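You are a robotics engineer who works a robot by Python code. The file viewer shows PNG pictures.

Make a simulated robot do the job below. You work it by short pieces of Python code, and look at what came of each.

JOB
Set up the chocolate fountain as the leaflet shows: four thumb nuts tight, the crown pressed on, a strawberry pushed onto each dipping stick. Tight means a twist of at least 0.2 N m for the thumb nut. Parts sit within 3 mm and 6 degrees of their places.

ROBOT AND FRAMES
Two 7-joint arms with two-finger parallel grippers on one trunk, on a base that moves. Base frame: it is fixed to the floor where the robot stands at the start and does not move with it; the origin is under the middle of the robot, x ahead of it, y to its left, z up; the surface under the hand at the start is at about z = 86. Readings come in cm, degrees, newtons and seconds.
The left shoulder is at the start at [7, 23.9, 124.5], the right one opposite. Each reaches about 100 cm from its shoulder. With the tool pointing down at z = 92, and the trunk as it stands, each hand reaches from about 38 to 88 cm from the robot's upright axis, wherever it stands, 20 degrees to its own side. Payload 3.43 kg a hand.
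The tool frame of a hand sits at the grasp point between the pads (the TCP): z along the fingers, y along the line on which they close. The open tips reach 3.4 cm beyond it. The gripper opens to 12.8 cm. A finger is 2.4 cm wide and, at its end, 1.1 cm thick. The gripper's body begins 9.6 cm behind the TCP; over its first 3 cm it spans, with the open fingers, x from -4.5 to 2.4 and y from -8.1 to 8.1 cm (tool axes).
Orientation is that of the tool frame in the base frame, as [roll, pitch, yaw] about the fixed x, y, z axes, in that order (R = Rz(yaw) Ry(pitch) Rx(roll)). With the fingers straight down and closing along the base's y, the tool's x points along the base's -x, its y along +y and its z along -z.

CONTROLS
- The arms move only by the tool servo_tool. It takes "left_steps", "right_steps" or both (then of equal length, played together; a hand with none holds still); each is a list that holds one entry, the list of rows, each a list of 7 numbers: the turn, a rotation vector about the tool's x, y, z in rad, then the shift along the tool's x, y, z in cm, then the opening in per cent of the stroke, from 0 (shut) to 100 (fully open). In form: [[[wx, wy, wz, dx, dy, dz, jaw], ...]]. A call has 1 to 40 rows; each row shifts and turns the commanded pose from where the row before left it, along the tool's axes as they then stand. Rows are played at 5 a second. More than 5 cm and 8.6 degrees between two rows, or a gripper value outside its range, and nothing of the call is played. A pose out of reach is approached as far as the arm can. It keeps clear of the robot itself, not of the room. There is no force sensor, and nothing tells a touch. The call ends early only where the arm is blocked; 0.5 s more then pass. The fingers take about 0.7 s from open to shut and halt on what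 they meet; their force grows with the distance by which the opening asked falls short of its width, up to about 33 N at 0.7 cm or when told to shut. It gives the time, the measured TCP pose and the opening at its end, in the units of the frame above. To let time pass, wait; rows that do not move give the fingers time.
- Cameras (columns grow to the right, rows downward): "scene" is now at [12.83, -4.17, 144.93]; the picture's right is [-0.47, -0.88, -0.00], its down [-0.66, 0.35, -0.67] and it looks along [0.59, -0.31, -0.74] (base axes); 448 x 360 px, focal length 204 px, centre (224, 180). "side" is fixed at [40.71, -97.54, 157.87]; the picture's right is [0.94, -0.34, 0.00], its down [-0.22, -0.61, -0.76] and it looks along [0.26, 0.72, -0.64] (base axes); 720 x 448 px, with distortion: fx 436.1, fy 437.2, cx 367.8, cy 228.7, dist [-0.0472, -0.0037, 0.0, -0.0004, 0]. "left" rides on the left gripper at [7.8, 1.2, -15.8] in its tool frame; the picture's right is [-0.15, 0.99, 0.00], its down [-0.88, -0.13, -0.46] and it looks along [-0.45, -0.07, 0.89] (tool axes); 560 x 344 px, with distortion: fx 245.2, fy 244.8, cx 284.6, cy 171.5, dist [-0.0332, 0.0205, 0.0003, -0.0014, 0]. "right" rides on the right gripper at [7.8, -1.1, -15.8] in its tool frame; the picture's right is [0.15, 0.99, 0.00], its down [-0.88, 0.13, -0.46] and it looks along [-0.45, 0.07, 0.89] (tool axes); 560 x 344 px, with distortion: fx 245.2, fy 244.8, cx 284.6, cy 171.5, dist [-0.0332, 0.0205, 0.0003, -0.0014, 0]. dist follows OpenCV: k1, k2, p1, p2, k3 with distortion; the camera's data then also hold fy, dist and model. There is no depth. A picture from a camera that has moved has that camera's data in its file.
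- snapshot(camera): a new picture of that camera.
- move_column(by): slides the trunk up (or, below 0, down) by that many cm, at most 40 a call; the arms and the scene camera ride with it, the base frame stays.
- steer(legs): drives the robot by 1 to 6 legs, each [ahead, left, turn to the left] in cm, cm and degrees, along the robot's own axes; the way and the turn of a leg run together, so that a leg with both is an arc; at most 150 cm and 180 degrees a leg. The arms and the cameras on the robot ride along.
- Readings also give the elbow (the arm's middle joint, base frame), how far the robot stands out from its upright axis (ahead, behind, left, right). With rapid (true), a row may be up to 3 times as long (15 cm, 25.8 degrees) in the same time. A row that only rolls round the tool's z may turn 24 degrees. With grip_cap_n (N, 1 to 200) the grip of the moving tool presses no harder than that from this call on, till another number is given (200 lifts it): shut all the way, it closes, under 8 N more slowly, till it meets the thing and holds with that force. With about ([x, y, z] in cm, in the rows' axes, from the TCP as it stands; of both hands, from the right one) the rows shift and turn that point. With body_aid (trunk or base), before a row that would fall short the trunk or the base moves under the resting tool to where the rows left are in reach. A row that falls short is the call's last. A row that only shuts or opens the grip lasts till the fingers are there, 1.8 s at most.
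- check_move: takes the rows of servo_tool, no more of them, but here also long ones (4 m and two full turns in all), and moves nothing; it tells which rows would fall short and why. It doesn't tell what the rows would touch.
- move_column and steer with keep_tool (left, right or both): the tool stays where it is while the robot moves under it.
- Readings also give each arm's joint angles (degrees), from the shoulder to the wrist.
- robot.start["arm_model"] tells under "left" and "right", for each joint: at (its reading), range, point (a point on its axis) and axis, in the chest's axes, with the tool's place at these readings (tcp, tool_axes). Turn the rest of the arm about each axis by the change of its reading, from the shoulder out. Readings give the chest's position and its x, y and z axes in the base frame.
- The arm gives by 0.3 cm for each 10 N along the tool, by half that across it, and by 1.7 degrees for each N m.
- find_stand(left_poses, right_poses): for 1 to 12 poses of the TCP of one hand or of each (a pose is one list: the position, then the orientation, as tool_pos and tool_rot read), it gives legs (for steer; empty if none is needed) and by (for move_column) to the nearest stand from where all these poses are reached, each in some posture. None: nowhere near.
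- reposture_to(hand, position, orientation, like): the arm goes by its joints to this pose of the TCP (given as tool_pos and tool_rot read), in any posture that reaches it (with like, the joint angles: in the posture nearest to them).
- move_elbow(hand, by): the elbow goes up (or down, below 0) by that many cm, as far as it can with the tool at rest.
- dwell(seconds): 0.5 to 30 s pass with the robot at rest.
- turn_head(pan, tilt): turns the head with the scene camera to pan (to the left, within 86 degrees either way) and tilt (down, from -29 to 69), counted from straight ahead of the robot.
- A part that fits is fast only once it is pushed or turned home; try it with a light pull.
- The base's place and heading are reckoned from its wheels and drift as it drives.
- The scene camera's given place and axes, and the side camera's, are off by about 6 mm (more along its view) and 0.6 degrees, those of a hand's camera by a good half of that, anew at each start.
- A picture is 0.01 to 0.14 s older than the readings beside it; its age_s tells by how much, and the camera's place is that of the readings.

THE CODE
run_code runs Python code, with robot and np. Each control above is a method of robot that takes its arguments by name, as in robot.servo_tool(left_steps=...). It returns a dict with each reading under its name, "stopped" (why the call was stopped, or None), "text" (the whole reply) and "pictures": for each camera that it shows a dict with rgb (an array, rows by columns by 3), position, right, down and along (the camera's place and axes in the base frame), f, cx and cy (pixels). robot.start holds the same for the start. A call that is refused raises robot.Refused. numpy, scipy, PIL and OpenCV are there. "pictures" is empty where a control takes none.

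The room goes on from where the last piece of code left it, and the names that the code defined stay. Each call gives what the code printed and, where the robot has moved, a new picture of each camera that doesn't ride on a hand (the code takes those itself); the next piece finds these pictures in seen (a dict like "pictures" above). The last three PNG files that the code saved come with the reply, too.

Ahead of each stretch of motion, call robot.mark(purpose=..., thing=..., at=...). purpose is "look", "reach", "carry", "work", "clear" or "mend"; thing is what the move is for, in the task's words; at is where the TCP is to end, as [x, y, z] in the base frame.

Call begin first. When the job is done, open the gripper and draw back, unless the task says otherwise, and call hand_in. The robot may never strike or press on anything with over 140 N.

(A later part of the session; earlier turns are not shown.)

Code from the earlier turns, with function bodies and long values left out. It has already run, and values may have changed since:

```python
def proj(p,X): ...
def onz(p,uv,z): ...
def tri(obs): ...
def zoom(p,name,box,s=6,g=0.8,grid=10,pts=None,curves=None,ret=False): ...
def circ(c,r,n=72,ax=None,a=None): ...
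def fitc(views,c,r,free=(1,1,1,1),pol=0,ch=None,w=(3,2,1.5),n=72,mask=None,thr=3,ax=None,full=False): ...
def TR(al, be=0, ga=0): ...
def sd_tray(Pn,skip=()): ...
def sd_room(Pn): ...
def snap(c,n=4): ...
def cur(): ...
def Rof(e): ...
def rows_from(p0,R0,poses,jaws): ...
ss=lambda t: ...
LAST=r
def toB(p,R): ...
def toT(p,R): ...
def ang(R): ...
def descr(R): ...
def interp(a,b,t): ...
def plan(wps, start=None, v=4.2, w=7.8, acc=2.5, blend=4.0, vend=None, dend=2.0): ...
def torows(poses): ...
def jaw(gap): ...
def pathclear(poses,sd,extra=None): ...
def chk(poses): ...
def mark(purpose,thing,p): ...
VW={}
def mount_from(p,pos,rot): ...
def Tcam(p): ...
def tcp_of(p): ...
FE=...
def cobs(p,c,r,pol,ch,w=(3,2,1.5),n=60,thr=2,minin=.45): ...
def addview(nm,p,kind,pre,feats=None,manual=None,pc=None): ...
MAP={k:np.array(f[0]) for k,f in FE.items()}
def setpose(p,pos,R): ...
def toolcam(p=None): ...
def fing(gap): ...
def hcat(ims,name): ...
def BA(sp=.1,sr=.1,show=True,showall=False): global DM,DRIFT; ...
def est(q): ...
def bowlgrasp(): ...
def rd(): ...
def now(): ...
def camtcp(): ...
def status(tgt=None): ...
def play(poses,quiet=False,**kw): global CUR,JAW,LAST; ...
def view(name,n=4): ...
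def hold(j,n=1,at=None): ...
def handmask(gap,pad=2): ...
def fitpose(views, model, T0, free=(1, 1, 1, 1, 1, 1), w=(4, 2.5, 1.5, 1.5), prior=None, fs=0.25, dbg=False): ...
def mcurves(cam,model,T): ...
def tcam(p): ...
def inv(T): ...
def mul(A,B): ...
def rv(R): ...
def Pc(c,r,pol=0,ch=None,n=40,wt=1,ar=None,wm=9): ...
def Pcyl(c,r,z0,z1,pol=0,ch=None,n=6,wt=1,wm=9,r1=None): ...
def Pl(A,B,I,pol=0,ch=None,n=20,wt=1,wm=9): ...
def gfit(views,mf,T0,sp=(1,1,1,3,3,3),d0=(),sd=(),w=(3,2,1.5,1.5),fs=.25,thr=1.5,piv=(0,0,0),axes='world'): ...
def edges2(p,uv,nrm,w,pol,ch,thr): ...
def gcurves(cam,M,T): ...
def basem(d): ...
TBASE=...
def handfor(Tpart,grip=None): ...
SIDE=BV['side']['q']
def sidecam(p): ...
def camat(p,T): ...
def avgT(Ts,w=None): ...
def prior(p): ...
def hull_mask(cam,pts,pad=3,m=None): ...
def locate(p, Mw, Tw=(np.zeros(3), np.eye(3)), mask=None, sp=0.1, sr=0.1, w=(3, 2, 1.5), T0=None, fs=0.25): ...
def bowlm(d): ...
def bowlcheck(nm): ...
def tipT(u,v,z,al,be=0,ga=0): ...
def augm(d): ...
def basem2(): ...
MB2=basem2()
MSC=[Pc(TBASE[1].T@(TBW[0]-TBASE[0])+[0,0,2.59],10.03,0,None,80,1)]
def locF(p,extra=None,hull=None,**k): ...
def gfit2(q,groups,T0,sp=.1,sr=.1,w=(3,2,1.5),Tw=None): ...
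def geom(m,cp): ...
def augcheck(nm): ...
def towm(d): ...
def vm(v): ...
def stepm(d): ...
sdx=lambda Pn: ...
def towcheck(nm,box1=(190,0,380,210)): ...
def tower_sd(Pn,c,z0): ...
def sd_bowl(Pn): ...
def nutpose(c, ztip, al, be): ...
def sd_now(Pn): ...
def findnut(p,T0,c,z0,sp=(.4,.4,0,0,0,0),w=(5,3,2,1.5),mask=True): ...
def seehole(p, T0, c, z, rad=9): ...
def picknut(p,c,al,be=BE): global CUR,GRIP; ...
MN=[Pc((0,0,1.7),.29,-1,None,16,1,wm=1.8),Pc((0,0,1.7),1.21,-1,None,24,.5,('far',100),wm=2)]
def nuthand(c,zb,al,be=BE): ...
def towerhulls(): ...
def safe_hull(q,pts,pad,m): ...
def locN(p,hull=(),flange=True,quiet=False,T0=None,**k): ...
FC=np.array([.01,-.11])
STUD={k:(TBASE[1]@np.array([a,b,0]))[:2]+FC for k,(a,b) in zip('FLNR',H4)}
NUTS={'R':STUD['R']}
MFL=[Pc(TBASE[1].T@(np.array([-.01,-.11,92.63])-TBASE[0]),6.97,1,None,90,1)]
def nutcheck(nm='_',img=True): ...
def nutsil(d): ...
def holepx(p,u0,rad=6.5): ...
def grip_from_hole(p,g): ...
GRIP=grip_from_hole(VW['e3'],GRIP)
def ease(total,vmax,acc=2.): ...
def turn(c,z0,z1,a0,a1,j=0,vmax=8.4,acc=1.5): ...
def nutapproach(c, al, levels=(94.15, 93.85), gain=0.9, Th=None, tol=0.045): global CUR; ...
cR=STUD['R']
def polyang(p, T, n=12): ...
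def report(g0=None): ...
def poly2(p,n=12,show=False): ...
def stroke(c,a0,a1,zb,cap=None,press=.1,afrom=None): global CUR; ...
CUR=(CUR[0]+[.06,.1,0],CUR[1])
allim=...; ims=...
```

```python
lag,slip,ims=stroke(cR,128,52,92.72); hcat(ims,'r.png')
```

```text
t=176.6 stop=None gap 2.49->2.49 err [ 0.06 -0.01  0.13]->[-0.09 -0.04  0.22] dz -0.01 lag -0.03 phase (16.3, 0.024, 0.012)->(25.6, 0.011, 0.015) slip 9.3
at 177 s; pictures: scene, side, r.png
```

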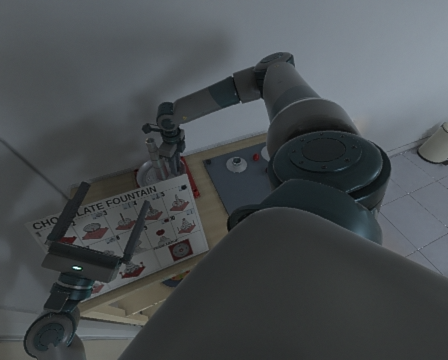

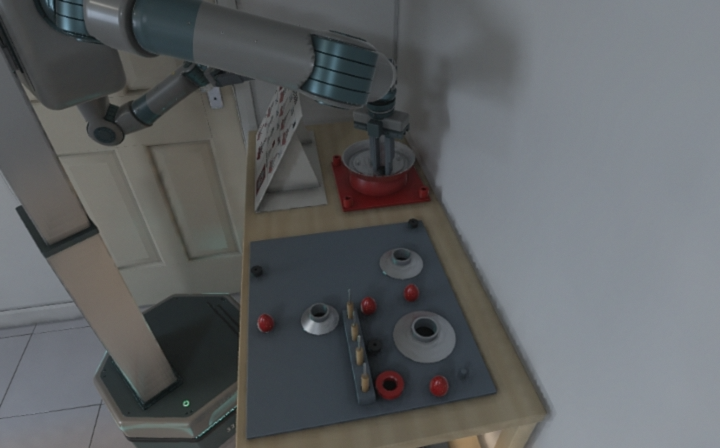

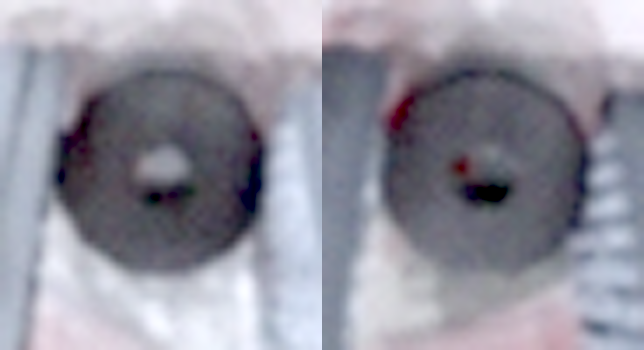

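```python
def stroke(c,a0,a1,zb,cap=None,press=.15,afrom=None):
    global CUR
    kw={} if cap is None else dict(grip_cap_n=cap); jo=jaw(3.1); afrom=descr(CUR[1])[0] if afrom is None else afrom; afrom=a1+((afrom-a1+180)%360-180)
    play([(*nuthand(c,zb,afrom),jo)]*2+turn(c,zb,zb,afrom,a0,jo),quiet=True)
    play(hold(0,1),quiet=True,**kw); g0=LAST['right_finger_gap']; p0=view('s0',4); ph0=poly2(p0); Th0=locN(p0,quiet=True); e0=Th0[0]-CUR[0]
    ps=turn(c,zb,zb,a0,a1); ps=[(p-[0,0,press*min(1,(i+1)/4)],R,j) for i,(p,R,j) in enumerate(ps)]
    play(ps,quiet=True); rl=rv(rd()[1]@CUR[1].T)[2]
    p=view('s1',4); Th=locN(p,quiet=True); ph1=poly2(p); lag=rv(Th[1]@CUR[1].T)[2]; slip=(ph1[0]-ph0[0]+15)%30-15; e1=Th[0]-CUR[0]; dz=Th[0][2]-Th0[0][2]
    print(f"t={LAST['time']} stop={LAST['stopped']} gap {g0}->{p['gap']} err {e0}->{e1} dz {dz:.3f} lag {lag:.2f} (read {rl:.2f}) phase {ph0[:2]}->{ph1[:2]} slip {slip:.1f}")
    CUR=(CUR[0]+np.r_[.35*(e0+e1)[:2],.4*e0[2]],CUR[1]); stroke.Th=Th; SL.append((p0,Th0,p,Th))
    return lag,dz,[zoom(x,'',(262,128,308,178),7,ret=True,g=.5,grid=0) for x in (p0,p)]
SL=[]; allim=[]
for k in range(3):
    lag,dz,ims=stroke(cR,135,44,92.72); allim+=ims
    if lag>.7 or dz<-.08 or LAST['stopped']: break
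hcat(allim[-4:],'r.png')
```

```text
t=183.8 stop=None gap 2.51->2.47 err [0.02 0.05 0.08]->[-0.04  0.02  0.19] dz -0.038 lag 0.44 (read 0.32) phase (5.8, 0.013)->(3.0, 0.018) slip -2.8
t=190.8 stop=None gap 2.52->2.52 err [0.04 0.03 0.03]->[-0.07  0.03  0.15] dz -0.034 lag 0.03 (read -0.19) phase (3.8, 0.009)->(1.3, 0.018) slip -2.5
t=198.4 stop=None gap 2.51->2.51 err [ 0.02  0.05 -0.01]->[-0.07  0.04  0.11] dz -0.032 lag 0.17 (read 0.10) phase (3.3, 0.002)->(3.2, 0.013) slip -0.1
at 198 s; pictures: scene, side, r.png
```

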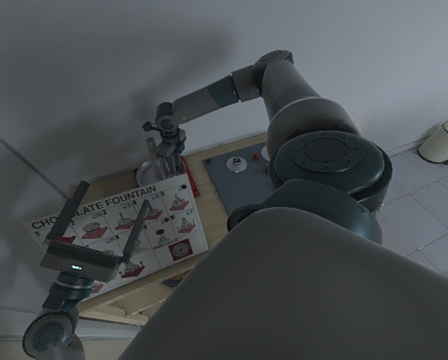

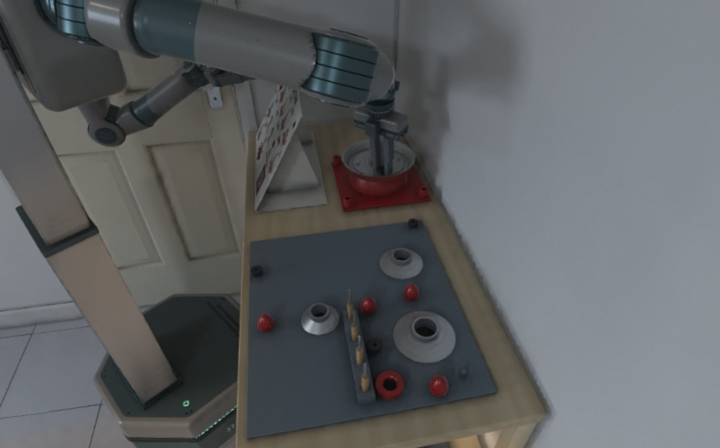

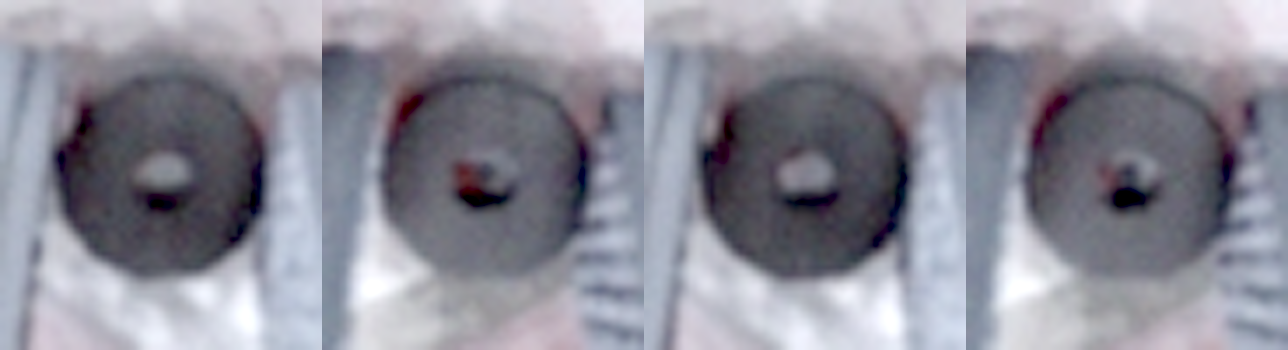

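```python
def nutctr(p,Th,zb=92.7):
    q=camat(p,Th); c=mul(Th,GRIP)[0]
    T,d,i=gfit([(q,handmask(p['gap'],0))],lambda d:[Pc((0,0,1.7),1.2,-1,[0,.5,.5],40,1,('far',70),wm=3),Pc((0,0,1.7),1.2,-1,[0,.5,.5],20,.5,('near',50),wm=2)],(np.r_[c[:2],zb],np.eye(3)),sp=(.3,.3,0,0,0,0),thr=1.5,w=(3,2,1.5)); return q,proj(q,T[0]+[0,0,1.7])[0]
def nutz(p0,T0,p1,T1):
    X_,e=tri([nutctr(p0,T0),nutctr(p1,T1)]); return X_-[0,0,1.7]
for s_ in SL: print(nutz(*s_))
for a,b in (('e10','e11'),('e10','e12'),('e5','e7')):
    Ta,Tb=locN(VW[a],quiet=True),locN(VW[b],quiet=True); print(a,b,mul(Ta,GRIP)[0],mul(Tb,GRIP)[0])
    for k,T_ in ((a,Ta),(b,Tb)):
        q,u=nutctr(VW[k],T_,mul(T_,GRIP)[0][2]); print('   ',k,u,onz(q,[u],mul(T_,GRIP)[0][2]+1.7))
for s_ in SL:
    for p_,T_ in ((s_[0],s_[1]),(s_[2],s_[3])):
        q,u=nutctr(p_,T_); print(u,onz(q,[u],94.35),q['position'])
hcat([zoom(VW[k],'',(272,142,298,166),14,ret=True,g=.6,grid=0) for k in ('e10','e12')]+[zoom(SL[-1][j],'',(272,142,298,166),14,ret=True,g=.6,grid=0) for j in (0,2)],'r.png')
```

```text
[ 0.04 -5.87 92.84]
[ 0.03 -5.86 92.77]
[ 0.01 -5.83 92.81]
e10 e11 [ 0.06 -5.9  93.09] [-0.02 -5.88 92.9 ]
    e10 [284.81 155.  ] [ 0.08 -5.92 94.79]
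    e11 [284.77 154.89] [-0.04 -5.9  94.6 ]
e10 e12 [ 0.06 -5.9  93.09] [-0.   -5.91 92.78]
    e10 [284.81 155.  ] [ 0.08 -5.92 94.79]
    e12 [284.79 154.92] [-0.02 -5.94 94.48]
e5 e7 [ 0.06 -5.75 93.67] [ 0.15 -5.67 93.69]
    e5 [284.73 154.95] [ 0.07 -5.77 95.37]
    e7 [284.93 154.8 ] [ 0.13 -5.69 95.39]
[284.52 154.45] [ 0.09 -5.91 94.35] [ -4.88  -2.55 113.56]
[284.87 154.49] [ 0.   -5.92 94.35] [  3.38  -1.   113.53]
[284.57 153.96] [ 0.06 -5.88 94.35] [ -4.8   -2.53 113.52]
[285.06 154.11] [ 0.01 -5.89 94.35] [  3.4   -0.9  113.45]
[284.54 154.13] [ 0.05 -5.88 94.35] [ -4.92  -2.56 113.46]
[284.69 154.28] [-0.02 -5.86 94.35] [  3.38  -0.91 113.42]
at 198 s; pictures: r.png
```

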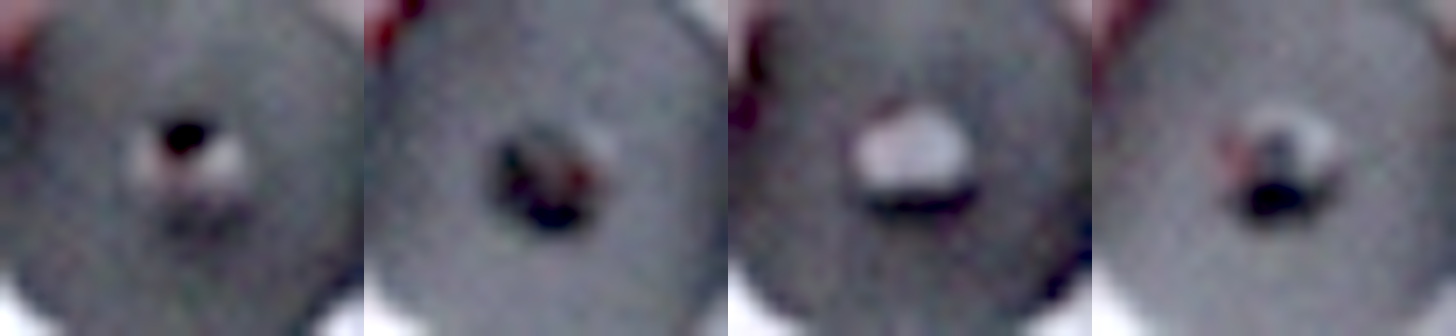

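```python
allim=[]
for k in range(3):
    lag,dz,ims=stroke(cR,135,44,92.7); allim+=ims; print('   z',nutz(*SL[-1]))
    if lag>.7 or dz<-.08 or LAST['stopped']: break
hcat(allim[-4:],'r.png')
```

```text
t=205.4 stop=None gap 2.52->2.49 err [0.05 0.03 0.07]->[-0.08  0.    0.17] dz -0.047 lag 0.22 (read 0.21) phase (15.5, 0.01)->(0.6, 0.019) slip -14.9
   z [ 0.03 -5.85 92.72]
t=213.0 stop=None gap 2.52->2.51 err [ 0.06  0.01 -0.03]->[-0.11 -0.    0.09] dz -0.032 lag 0.11 (read 0.02) phase (15.9, 0.014)->(0.2, 0.009) slip 14.3
   z [ 0.01 -5.85 92.72]
t=220.4 stop=None gap 2.52->2.52 err [0.04 0.06 0.02]->[-0.08  0.04  0.12] dz -0.052 lag 0.25 (read 0.09) phase (13.2, 0.015)->(13.6, 0.004) slip 0.4
   z [ 0.02 -5.83 92.69]
at 220 s; pictures: scene, side, r.png
```

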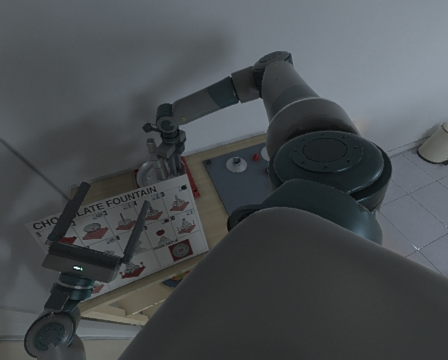

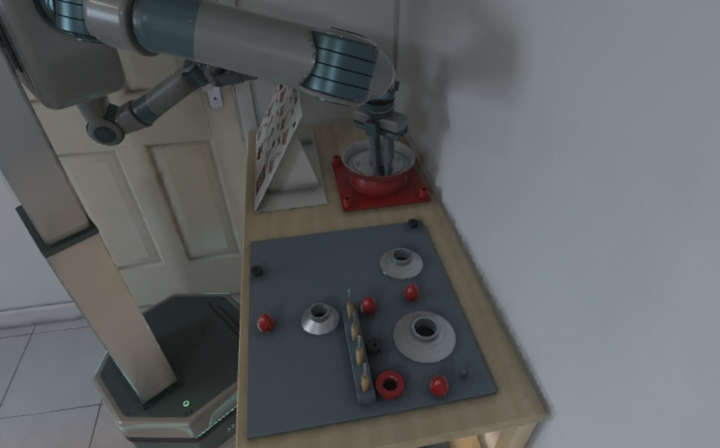

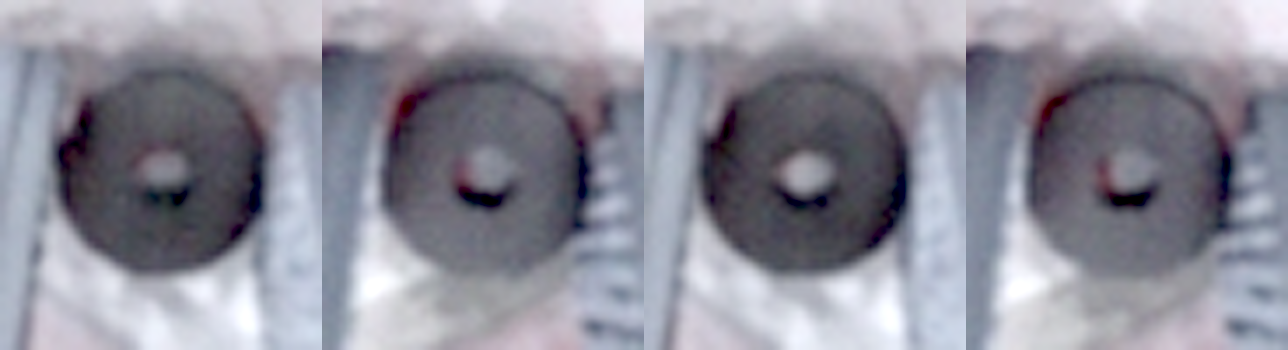

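```python
allim=[]
for k in range(4):
    lag,dz,ims=stroke(cR,136,44,92.65); allim+=ims; print('   z',nutz(*SL[-1]))
    if lag>.7 or dz<-.08 or LAST['stopped']: break
hcat(allim[-4:],'r.png')
```

```text
t=228.0 stop=None gap 2.48->2.51 err [ 0.07  0.04 -0.02]->[0.13 0.21 0.03] dz -0.104 lag 0.61 (read 0.52) phase (29.0, 0.016)->(24.6, 0.01) slip -4.4
   z [ 0.03 -5.85 92.65]
at 228 s; pictures: scene, side, r.png
```

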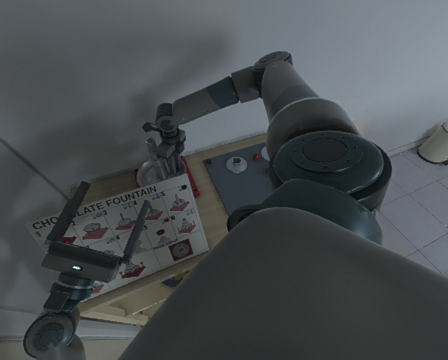

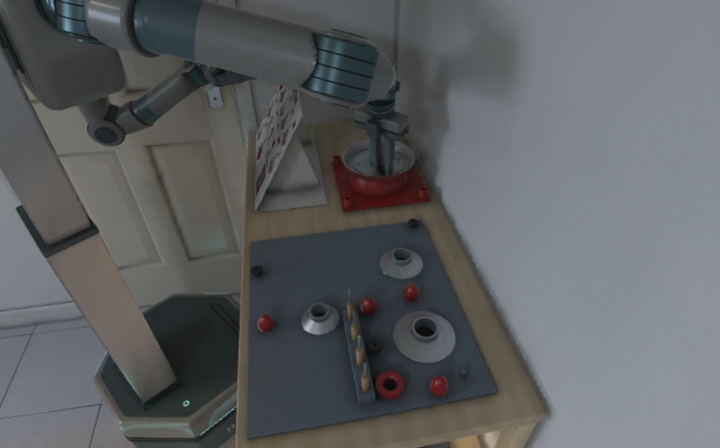

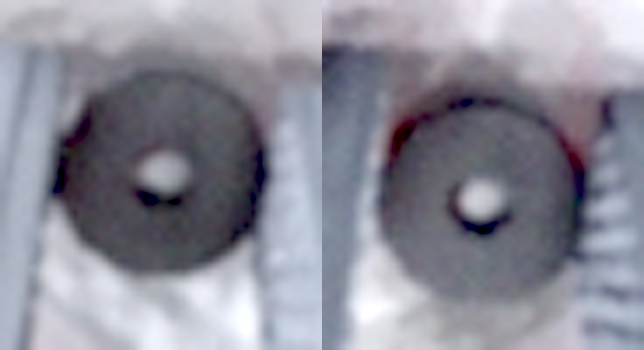

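```python
def springback(j=None):
    pa=view('_',6); Ta=locN(pa,quiet=True); qa=LAST['right_joint angles']
    play(hold(j or jaw(3.3),1),quiet=True); pb=view('_',6); Tb=locN(pb,quiet=True)
    d=rv(Ta[1]@Tb[1].T); dp=rv(prior(pa)[1]@prior(pb)[1].T)
    print('spring-back deg',d,'(readings',dp,') -> twist %.2f N m'%(d[2]/1.7),'shift',Ta[0]-Tb[0],qa,LAST['right_joint angles']); return pa,pb,Ta,Tb
pa,pb,Ta,Tb=springback()
```

```text
spring-back deg [0.2  0.19 0.63] (readings [0.16 0.18 0.55] ) -> twist 0.37 N m shift [-0.1   0.09  0.06] [71.4, 64.1, -96.4, 99.3, -105.6, 63.4, 30.0] [71.4, 64.0, -96.4, 99.4, -106.0, 63.6, 30.7]
at 229 s; pictures: scene, side
```

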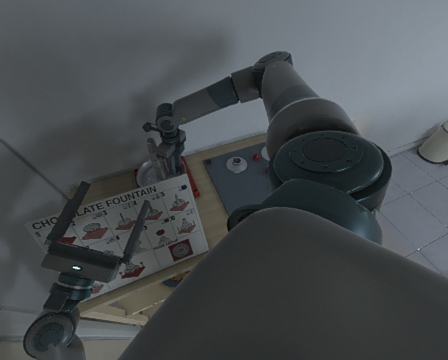

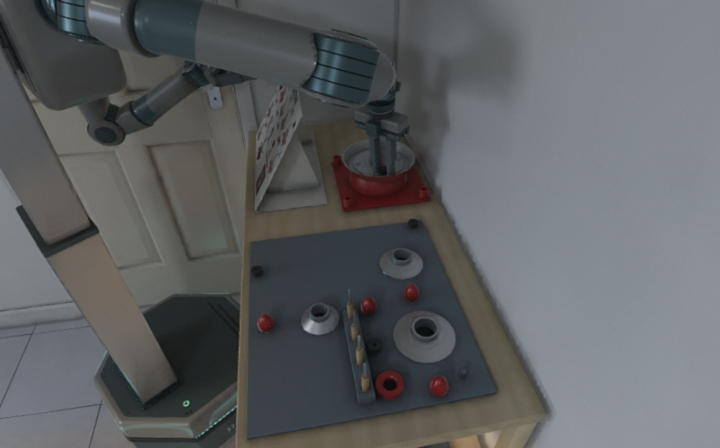

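```python
CUR=(CUR[0]*.3+Tb[0]*.7,avgT([CUR,Tb])[1])
def sd_now(Pn): return np.minimum.reduce([sd_room(Pn),sd_tray(Pn,('auger','tower')),tower_sd(Pn,FC,92.03),sd_bowl(Pn)])
BE=-5; n=MAP['n3'][:2]; B=nutpose(n,90.7,226,BE)
ps=plan([(CUR[0]+[0,-.5,4.],CUR[1],jaw(3.3),1.5),(np.array([1,-15,104.]),TR(70,-6),jaw(3.6),3),(np.array([3,-21,102.]),TR(150,-5),jaw(4),5),(B[0]+[0,0,1.5],TR(216,-5),jaw(4),3),(*B,jaw(4))],w=8.3); chk(ps); print(pathclear(ps,sd_now))
mark('clear','thumb nut',CUR[0]+[0,-.5,4]); mark('reach','thumb nut',nutpose(n,87.15,226,BE)[0]); play(ps)
p=view('f1',4); q=camat(p,prior(p)); zoom(q,'r.png',(180,40,400,220),5,grid=20,curves=[proj(q,circ(f[0],f[1],40 if f[1]>1.1 else 8)) for k,f in FE.items() if k[0]!='b'])
```

```text
25 rows: right hand would fall short: row 24 (row 24: joint 7 at its end (1 is at the shoulder); short by 0.3 cm and 2.0 degrees; another posture of the arm reaches the last pose; with body_aid the robot looks for a place from which the rows are in reach)
[0.7 1.3 4.  5.3 6.6 7.  6.8 6.5 5.9 5.4 5.1 5.  5.1 5.3 5.6 5.4 5.1 4.9 4.7 4.6 4.5 4.2 3.6 3.3 3.2]
t=234.2 stop=None read tips [  4.29 -21.81  91.42] ori [-138.5   -4.6    0.1] gap 3.99 q [76.8, 70.0, -107.7, 83.6, -91.0, 64.1, -171.9] elbow [-16. -40. 136.] chest z 140.7
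   read-cmd [0.06 0.05 0.72] rot [ 0.2  -0.36 -4.49] | cam-cmd [0.16 0.18 0.72] rot [ 0.25 -0.4  -4.51]
r.png px = 179.6 + x/5, 39.6 + y/5
at 234 s; pictures: scene, side, r.png
```

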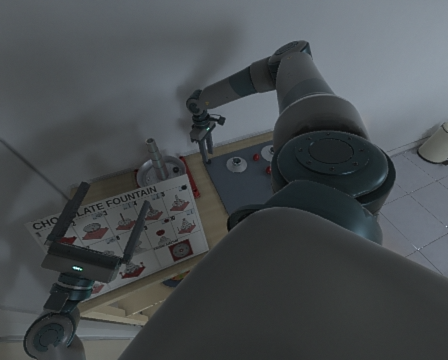

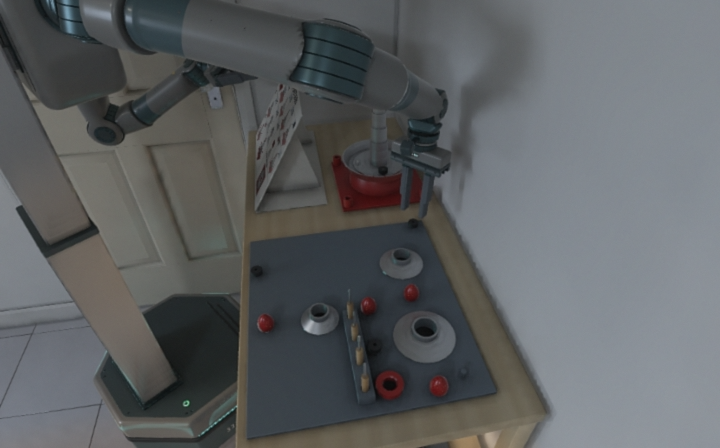

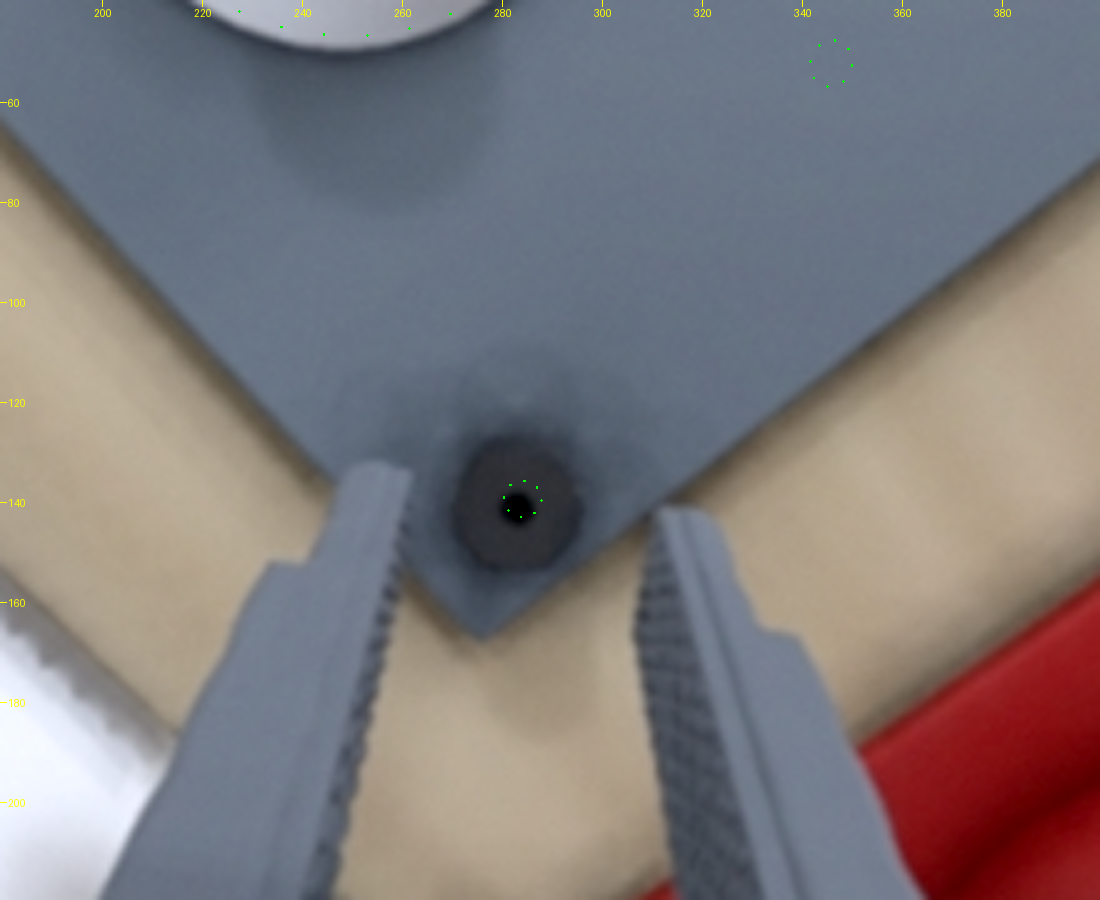

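```python
print(LAST['text'])
p=view('f1',4); T0=prior(p); q=camat(p,T0); print(T0[0],descr(T0[1]),[ (x[0].round(2).tolist(),descr(x[1]).round(1).tolist()) for x in ps[-3:]])
print('nut',seehole(p,T0,MAP['n3'][:2],88.2),MAP['n3']); print(fitc([q],MAP['tierMskirt'],4.91,free=(1,1,0,0),pol=1,w=(6,3,2)),MAP['tierMskirt'])
sq=sidecam(snap('side')); print(fitc([sq],MAP['tierMskirt'],4.91,free=(1,1,0,0),pol=1,w=(3,2)),fitc([SIDE],MAP['tierMskirt'],4.91,free=(1,1,0,0),pol=1,w=(3,2)))
zoom(q,'r.png',(100,0,560,240),3,grid=20,curves=[proj(q,circ(f[0],f[1],40 if f[1]>1.1 else 8)) for k,f in FE.items() if k[0]!='b']+gcurves(q,MB2+MSC,TBASE))
```

```text
time: 234.2
left_tool_pos: [52.83, 15.18, 119.47]
left_tool_rot: [-45.4, -66.5, -179.4]
left_finger_gap: 12.82
left_joint angles: [5.0, 8.0, -36.0, 122.4, -99.0, 32.3, -74.1]
left_elbow: [7.42, 39.78, 98.15]
right_tool_pos: [79.81, -22.82, 94.81]
right_tool_rot: [-179.9, -4.6, -147.8]
right_finger_gap: 3.99
right_joint angles: [76.8, 70.0, -107.7, 83.6, -91.0, 64.1, -171.9]
right_elbow: [56.68, -37.72, 135.6]
right hand out of reach, approached as far as the arm can: row 24 (row 24: joint 7 at its end (1 is at the shoulder); short by 0.3 cm and 2.0 degrees)
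right joints allow a turn about the tool's z of: [340.0, 0.0]
trunk travel left (down, up): [-88.5, 5.5]
robot x, y, heading: [7.77, 8.42, 25.7]
stands out: [58.4, 29.9, 35.7, 70.4]
chest position: [8.2, 8.55, 140.7]
chest axes: [[0.9008, 0.4341, -0.0026], [-0.4341, 0.9009, 0.0019], [0.0031, -0.0006, 1.0]]
head pan, tilt: [-57.9, 51.9]
[  4.54 -21.57  94.81] [-138.51   -4.57    0.1 ] [([4.42, -21.68, 95.23], [-141.7, -5.0, 0.0]), ([4.43, -21.68, 94.42], [-136.2, -5.0, 0.0]), ([4.43, -21.68, 94.09], [-134.0, -5.0, 0.0])]
nut [  4.46 -21.79] [  4.26 -21.86  88.31]
(array([ -1.56, -33.82,  86.83,   4.91]), (29, 29, 0.01)) [ -1.76 -33.9   86.83]
(array([ -1.61, -33.89,  86.83,   4.91]), (72, 68, 0.12)) (array([ -1.62, -33.89,  86.83,   4.91]), (72, 69, 0.12))
r.png px = 99.6667 + x/3, -0.333333 + y/3
at 234 s; pictures: r.png
```

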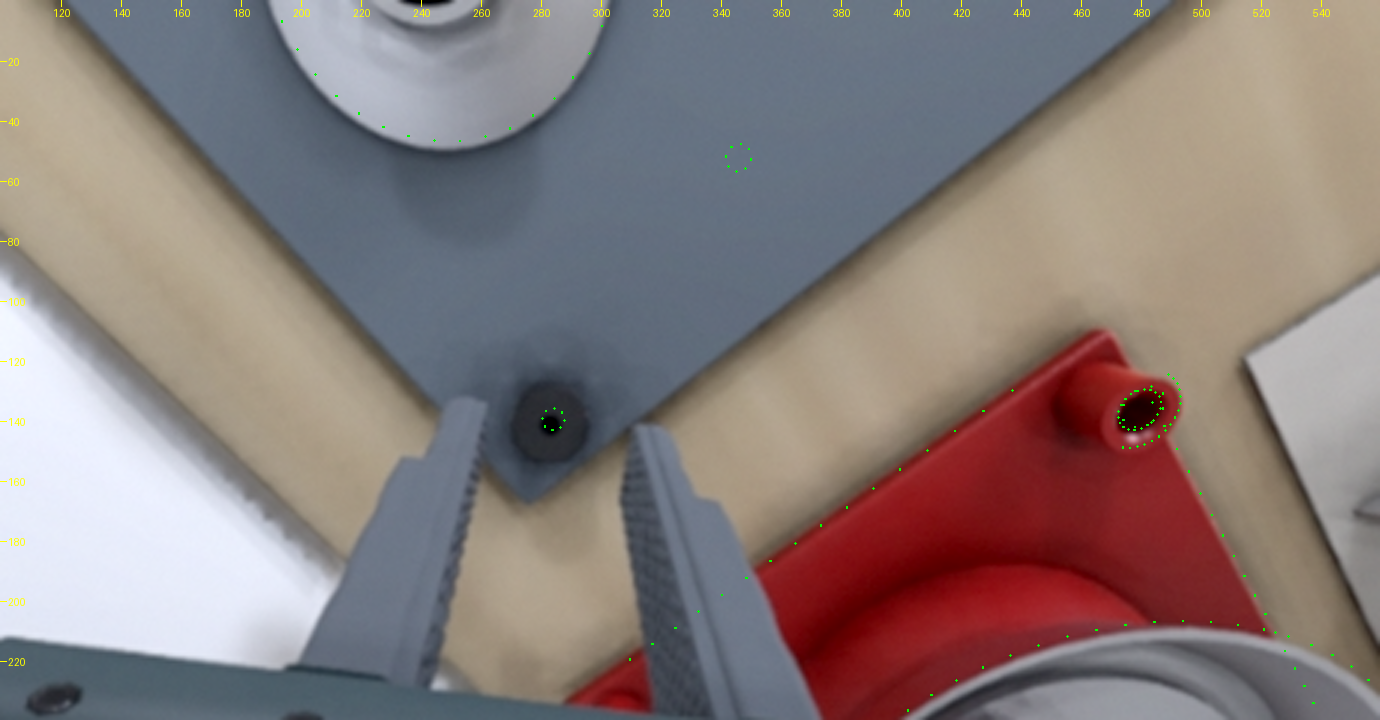

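```python
def safe(poses):
    t=robot.check_move(right_steps=[torows(poses)[:40]])['text']
    if 'every row' not in t: raise RuntimeError(t)
    return poses
def locnut(p,c):
    T0=prior(p); q=camat(p,T0); c=seehole(p,T0,c,88.2); u=holepx(p,proj(q,np.r_[c,88.2])[0],rad=5.5); return T0,onz(q,[u],88.2)[:2]
def picknut(p,c,al,gap=3.2):
    global CUR,GRIP
    T0,c=locnut(p,c); print('nut at',c)
    CUR=(CUR[0]*.15+T0[0]*.85,avgT([CUR,T0])[1])
    B=nutpose(c,87.15,al,BE); play(safe(plan([(B[0]+[0,0,1.5],B[1],jaw(3.6),1),(*B,jaw(gap))],v=1.6,acc=2,w=5)))
    p2=view('_'); T0,c=locnut(p2,c); GRIP=mul(inv(T0),(np.r_[c,86.5],np.eye(3))); print('nut middle in tool',GRIP[0]+GRIP[1]@[0,0,1.15])
    zoom(camat(p2,T0),'r.png',(245,115,325,185),9,curves=gcurves(tcam(p2),MN,GRIP),g=.7)
CUR=T0; B=nutpose([4.46,-21.79],89.3,212,BE); play(safe(plan([(*B,jaw(4))],v=1.6,w=5)))
p=view('f2'); T0,c=locnut(p,[4.46,-21.79]); print(c)
```

```text
t=235.9 stop=None read tips [  4.28 -21.77  89.31] ori [-148.1   -5.3   -0.1] gap 3.99 q [74.3, 68.3, -107.4, 80.1, -89.0, 62.4, -164.8] elbow [-16. -39. 134.] chest z 140.7
   read-cmd [-0.12  0.05  0.01] rot [-0.07  0.31 -0.11] | cam-cmd [0.04 0.07 0.01] rot [-0.02  0.22 -0.08]
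[  4.39 -21.74]
at 236 s; pictures: scene, side
```

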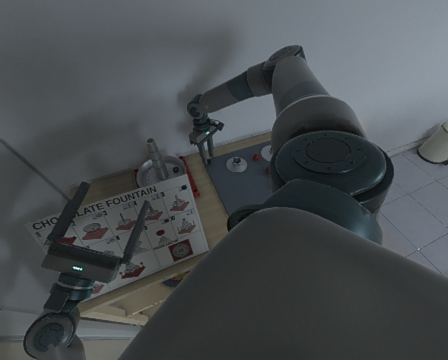

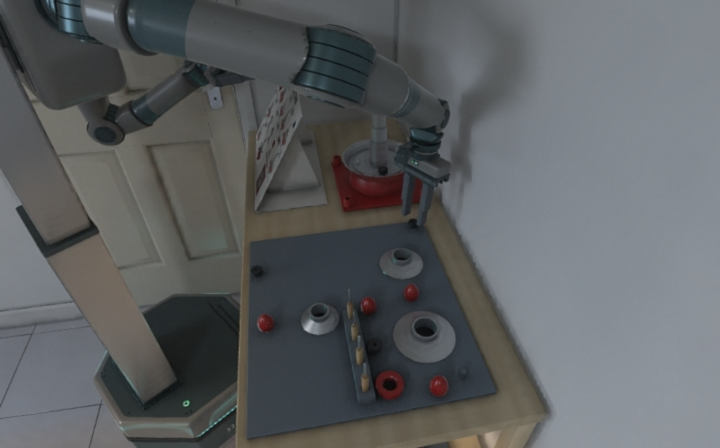

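```python
picknut(VW['f2'],c,212)
play(hold(0,1),grip_cap_n=22); p=view('f3'); GRIP=grip_from_hole(p,GRIP); CUR=avgT([CUR,prior(p)])
NUTS['F']=STUD['F']
B=nuthand(STUD['F'],94.6,224,BE)
ps=plan([(CUR[0]+[.5,1,13.],CUR[1],0,6),(B[0]+[.4,-1,6.5],TR(212,BE),0,3),(*B,0)],v=3.5); chk(ps); print(pathclear([(a,b,jaw(2.5)) for a,b,_ in ps],sd_now))
ps2=ps+turn(STUD['F'],92.8,92.8,224,134,0); chk(ps2); print(pathclear([(a,b,jaw(3.1)) for a,b,_ in ps2[len(ps):]],sd_now))
```

```text
nut at [  4.39 -21.74]
t=237.0 stop=None read tips [  4.12 -21.8   87.15] ori [-148.1   -5.1    0.2] gap 3.26 q [74.2, 66.9, -110.6, 78.6, -88.2, 59.1, -164.7] elbow [-15. -38. 134.] chest z 140.38
   read-cmd [-0.24 -0.02  0.  ] rot [-0.22 -0.02 -0.08] | cam-cmd [ 0.04 -0.01 -0.02] rot [-0.17 -0.13 -0.08]
nut middle in tool [-0.04 -0.02  2.89]
r.png px = 244.556 + x/9, 114.556 + y/9
t=237.8 stop=None read tips [  4.14 -21.77  87.16] ori [-148.    -5.2    0.2] gap 2.45 q [74.2, 66.8, -110.5, 78.5, -88.1, 59.3, -164.8] elbow [-15. -38. 134.] chest z 140.38
   read-cmd [-0.21  0.01  0.01] rot [-0.27  0.06  0.02] | cam-cmd [-0.03  0.01 -0.02] rot [-0.3   0.04 -0.17]
hole px [284.55 155.66] shift [-0.01  0.03 -0.  ]
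13 rows: every row is in reach
[3.8 3.7 3.6 3.4 3.2 2.9 2.7 2.5 2.3 1.7 1.2 1.  1. ]
26 rows: every row is in reach
[0.5 0.6 0.7 0.7 0.7 0.7 0.7 0.7 0.7 0.7 0.5 0.4 0.4]
at 238 s; pictures: scene, side, r.png
```

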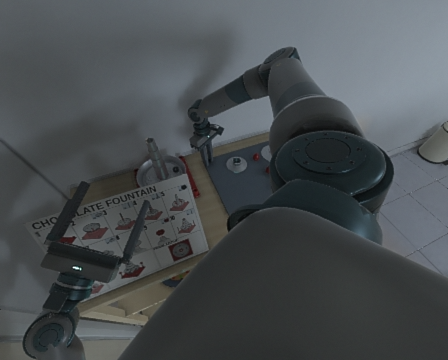

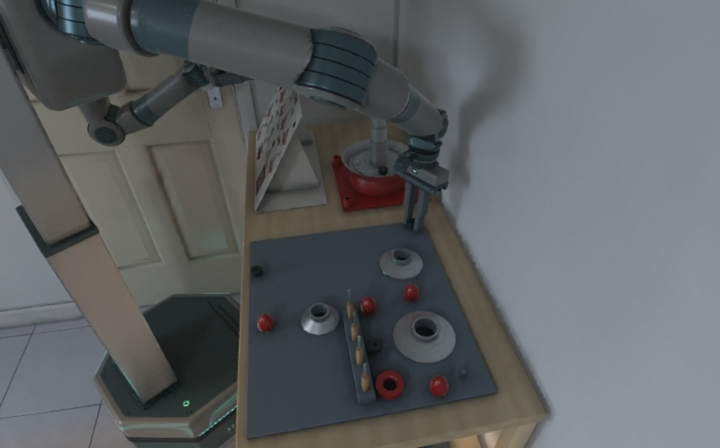

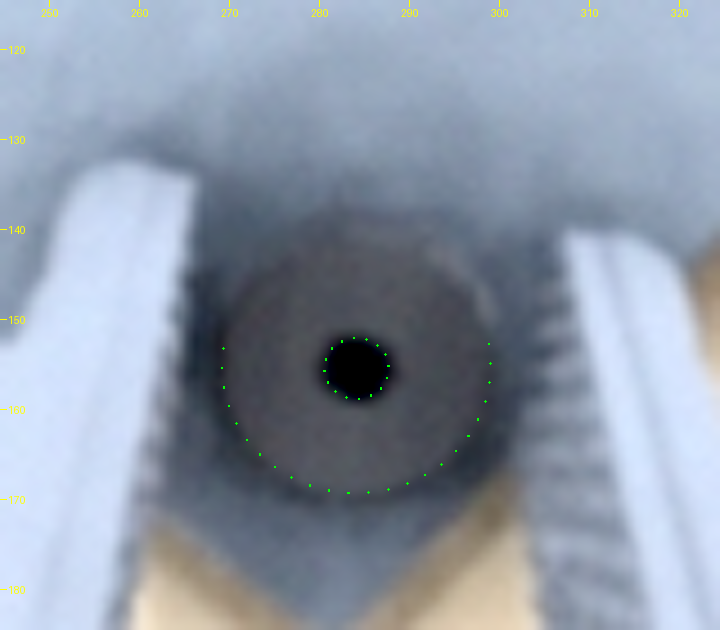

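```python
mark('carry','thumb nut',B[0]-[0,0,1.7]); play(ps)
p=view('f4'); Th=locN(p); q=camat(p,Th); print(mul(Th,GRIP)[0],STUD['F'])
zoom(q,'s.png',(130,0,480,240),4,grid=20,curves=gcurves(q,MB2+MSC+MFL,TBASE)+[proj(q,circ([*c,z],.3,12)) for z in (92.63,93.6) for c in STUD.values()])
```

```text
t=240.9 stop=None read tips [ 5.66 -0.11 95.41] ori [-135.9   -4.7   -0.2] gap 2.45 q [81.3, 48.5, -104.5, 75.8, -88.9, 72.5, -161.5] elbow [-10. -25. 135.] chest z 140.45
   read-cmd [-0.11  0.01  0.17] rot [ 0.35 -0.08  0.08] | cam-cmd [-0.01 -0.07  0.2 ] rot [ 0.33 -0.15  0.12]
hand-prior [-0.07  0.12 -0.1 ] [-0.11 -0.11  0.04] hand-cmd [-0.13  0.09  0.09] [ 0.23 -0.23  0.15] 121 0.22
[ 5.7   0.04 94.69] [ 5.81 -0.07]
s.png px = 129.625 + x/4, -0.375 + y/4
at 241 s; pictures: scene, side, s.png
```

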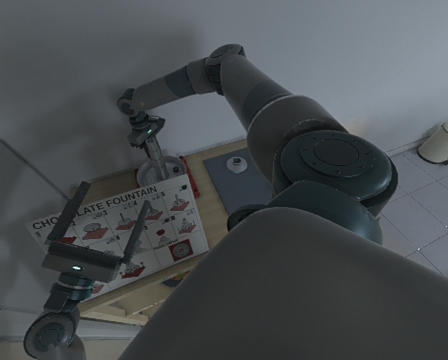

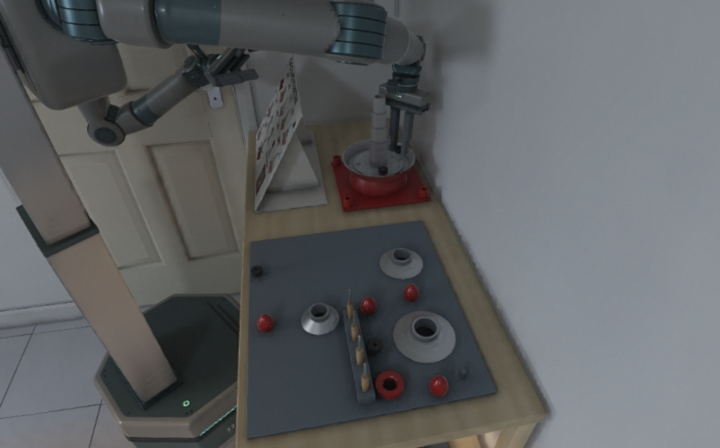

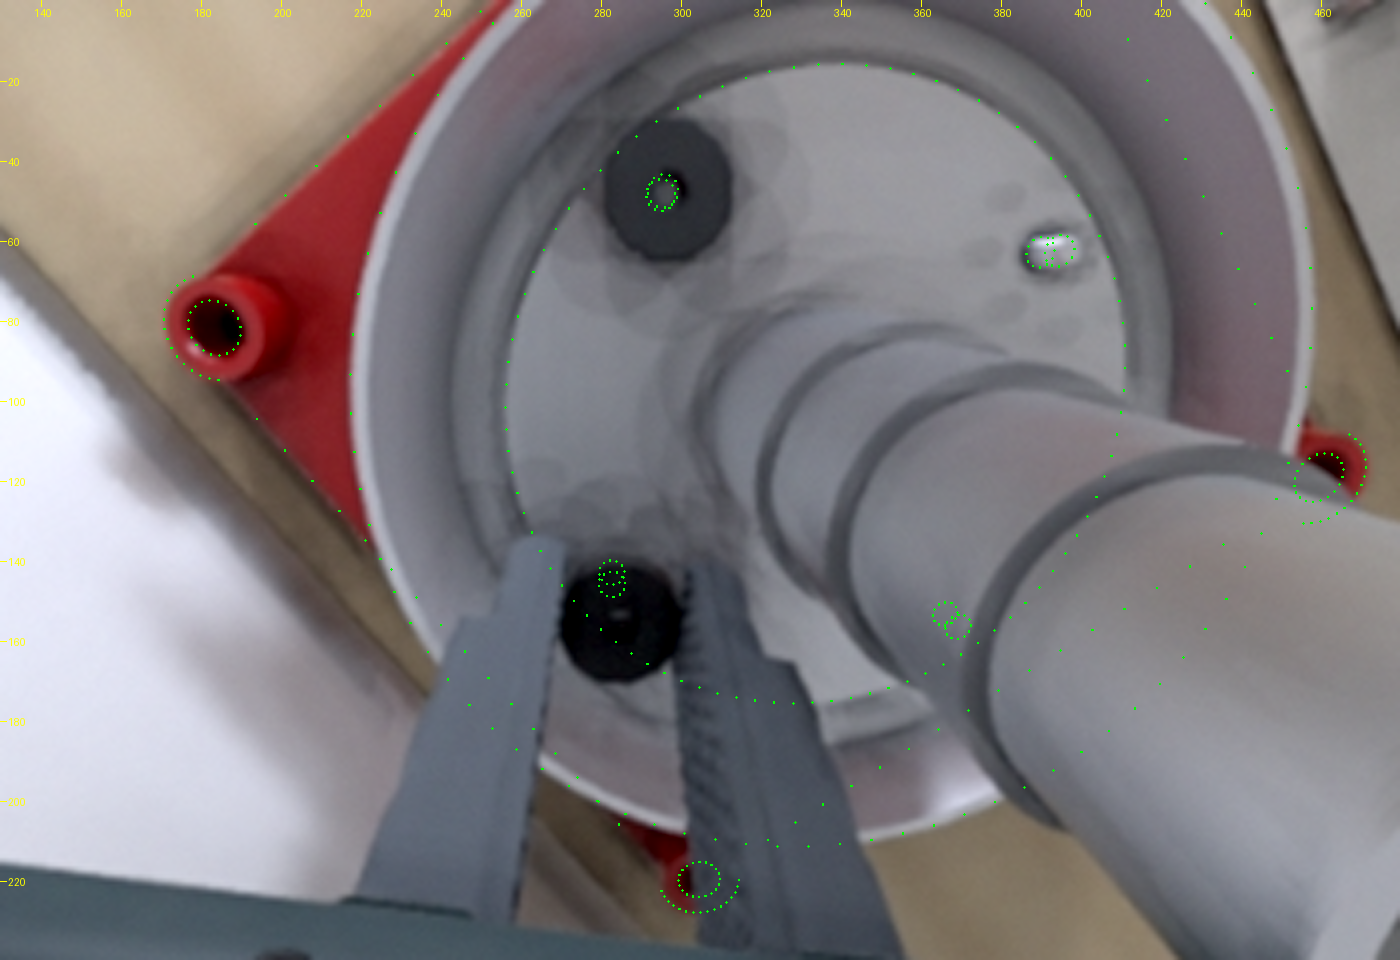

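```python
def nutapproach(c,levels=(94.1,93.8),gain=.8,Th=None,tol=.06):
    global CUR
    for k,z in enumerate(list(levels)+[levels[-1]]*3):
        if Th is None: Th,T,_=nutcheck(img=False)
        T=mul(Th,GRIP); e=np.r_[c-T[0][:2],z-T[0][2]]
        if k>=len(levels) and np.linalg.norm(e[:2])<tol: break
        if k>=len(levels): e[2]=-.03; e[:2]*=.75
        e[:2]*=gain; play([(CUR[0]+e*[1,1,.6],CUR[1],0),(CUR[0]+e,CUR[1],0)],quiet=True); Th=None
    if Th is None: Th,T,_=nutcheck(img=False)
    T=mul(Th,GRIP); e=np.r_[.4*(c-T[0][:2]),93.3-T[0][2]]
    play([(CUR[0]+e*[1,1,t],CUR[1],0) for t in (.3,.65,1)],quiet=True); Th,T,_=nutcheck()
    return Th,T
mark('work','thumb nut',nuthand(STUD['F'],92.5,224,BE)[0])
Th,T=nutapproach(STUD['F'],Th=Th)
```

```text
hand-prior [-0.07  0.   -0.02] [-0.14 -0.14  0.06] hand-cmd [-0.1   0.03 -0.02] [ 0.34 -0.14  0.29] 113 0.18
nut by grip [ 5.81 -0.1  94.  ] tilt [ 0.51 -0.08] heading -135.7 gap 2.45
hand-prior [-0.17 -0.08 -0.05] [-0.11 -0.11  0.12] hand-cmd [-0.14 -0.01 -0.03] [ 0.26 -0.11  0.21] 112 0.14
nut by grip [ 5.77 -0.12 93.79] tilt [ 0.44 -0.04] heading -135.79 gap 2.45
hand-prior [0.01 0.01 0.01] [-0.11 -0.11  0.11] hand-cmd [-0.12  0.01 -0.06] [ 0.29 -0.08  0.17] 114 0.2
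nut by grip [ 5.81 -0.07 93.72] tilt [ 0.47 -0.01] heading -135.82 gap 2.45
hand-prior [-0.13 -0.03 -0.03] [-0.14 -0.1   0.09] hand-cmd [-0.1   0.05  0.03] [ 0.25 -0.04  0.28] 108 0.14
nut by grip [ 5.83 -0.03 93.39] tilt [0.43 0.04] heading -135.7 gap 2.45
at 244 s; pictures: scene, side, r.png
```

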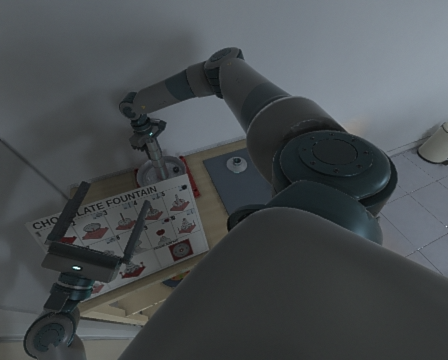

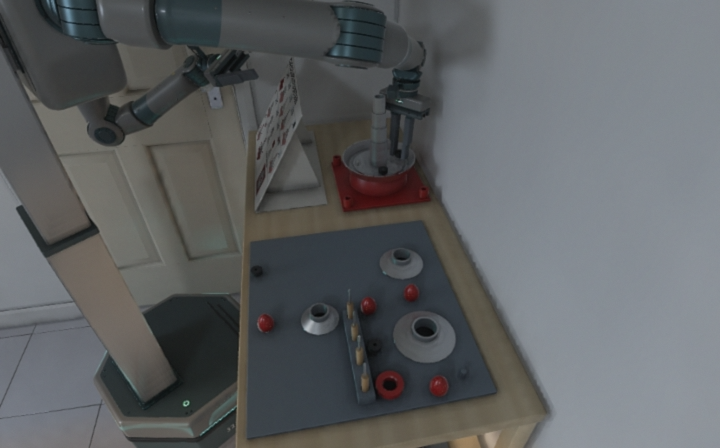

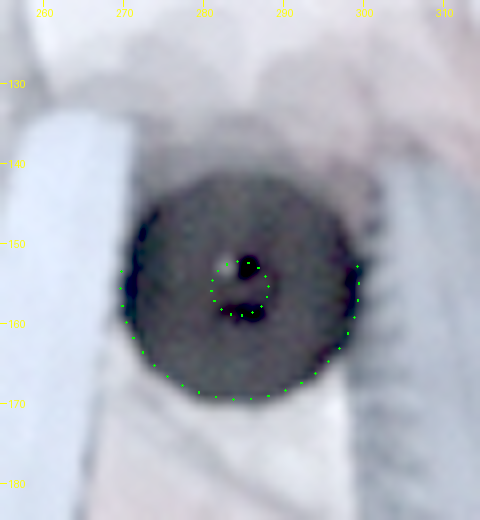

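```python
play([(CUR[0]+[0,-.02*t,-.6*t],CUR[1],0) for t in (.25,.5,.75,1)],quiet=True); Th,T,_=nutcheck('f5')
```

```text
hand-prior [-0.07 -0.08 -0.01] [-0.15 -0.11  0.13] hand-cmd [-0.17  0.1   0.04] [ 0.26 -0.1   0.33] 109 0.16
nut by grip [ 5.76 -0.01 92.81] tilt [ 0.43 -0.03] heading -135.66 gap 2.43
at 245 s; pictures: scene, side, r.png
```

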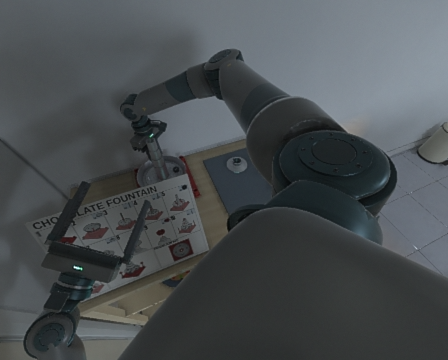

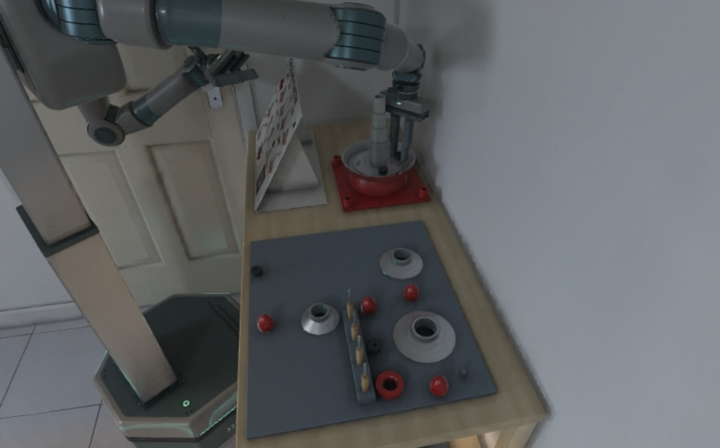

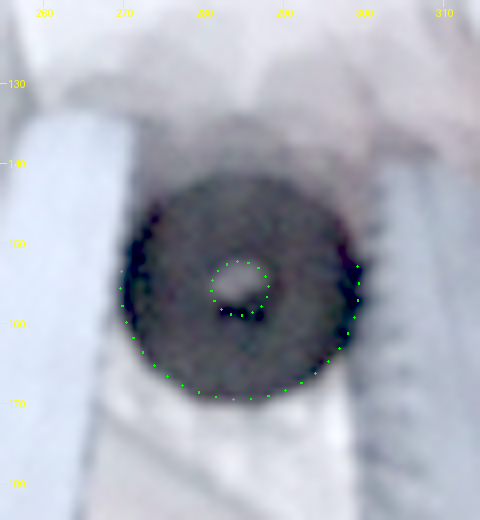

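```python
play([(CUR[0]+[0,0,-.3*t],CUR[1],0) for t in (.5,1)],quiet=True); Th,T,_=nutcheck('f6')
```

```text
hand-prior [-0.07 -0.08 -0.  ] [-0.16 -0.11  0.12] hand-cmd [-0.18  0.09  0.34] [ 0.31 -0.17  0.31] 113 0.15
nut by grip [ 5.76 -0.01 92.8 ] tilt [ 0.48 -0.11] heading -135.69 gap 2.46
at 245 s; pictures: scene, side, r.png
```

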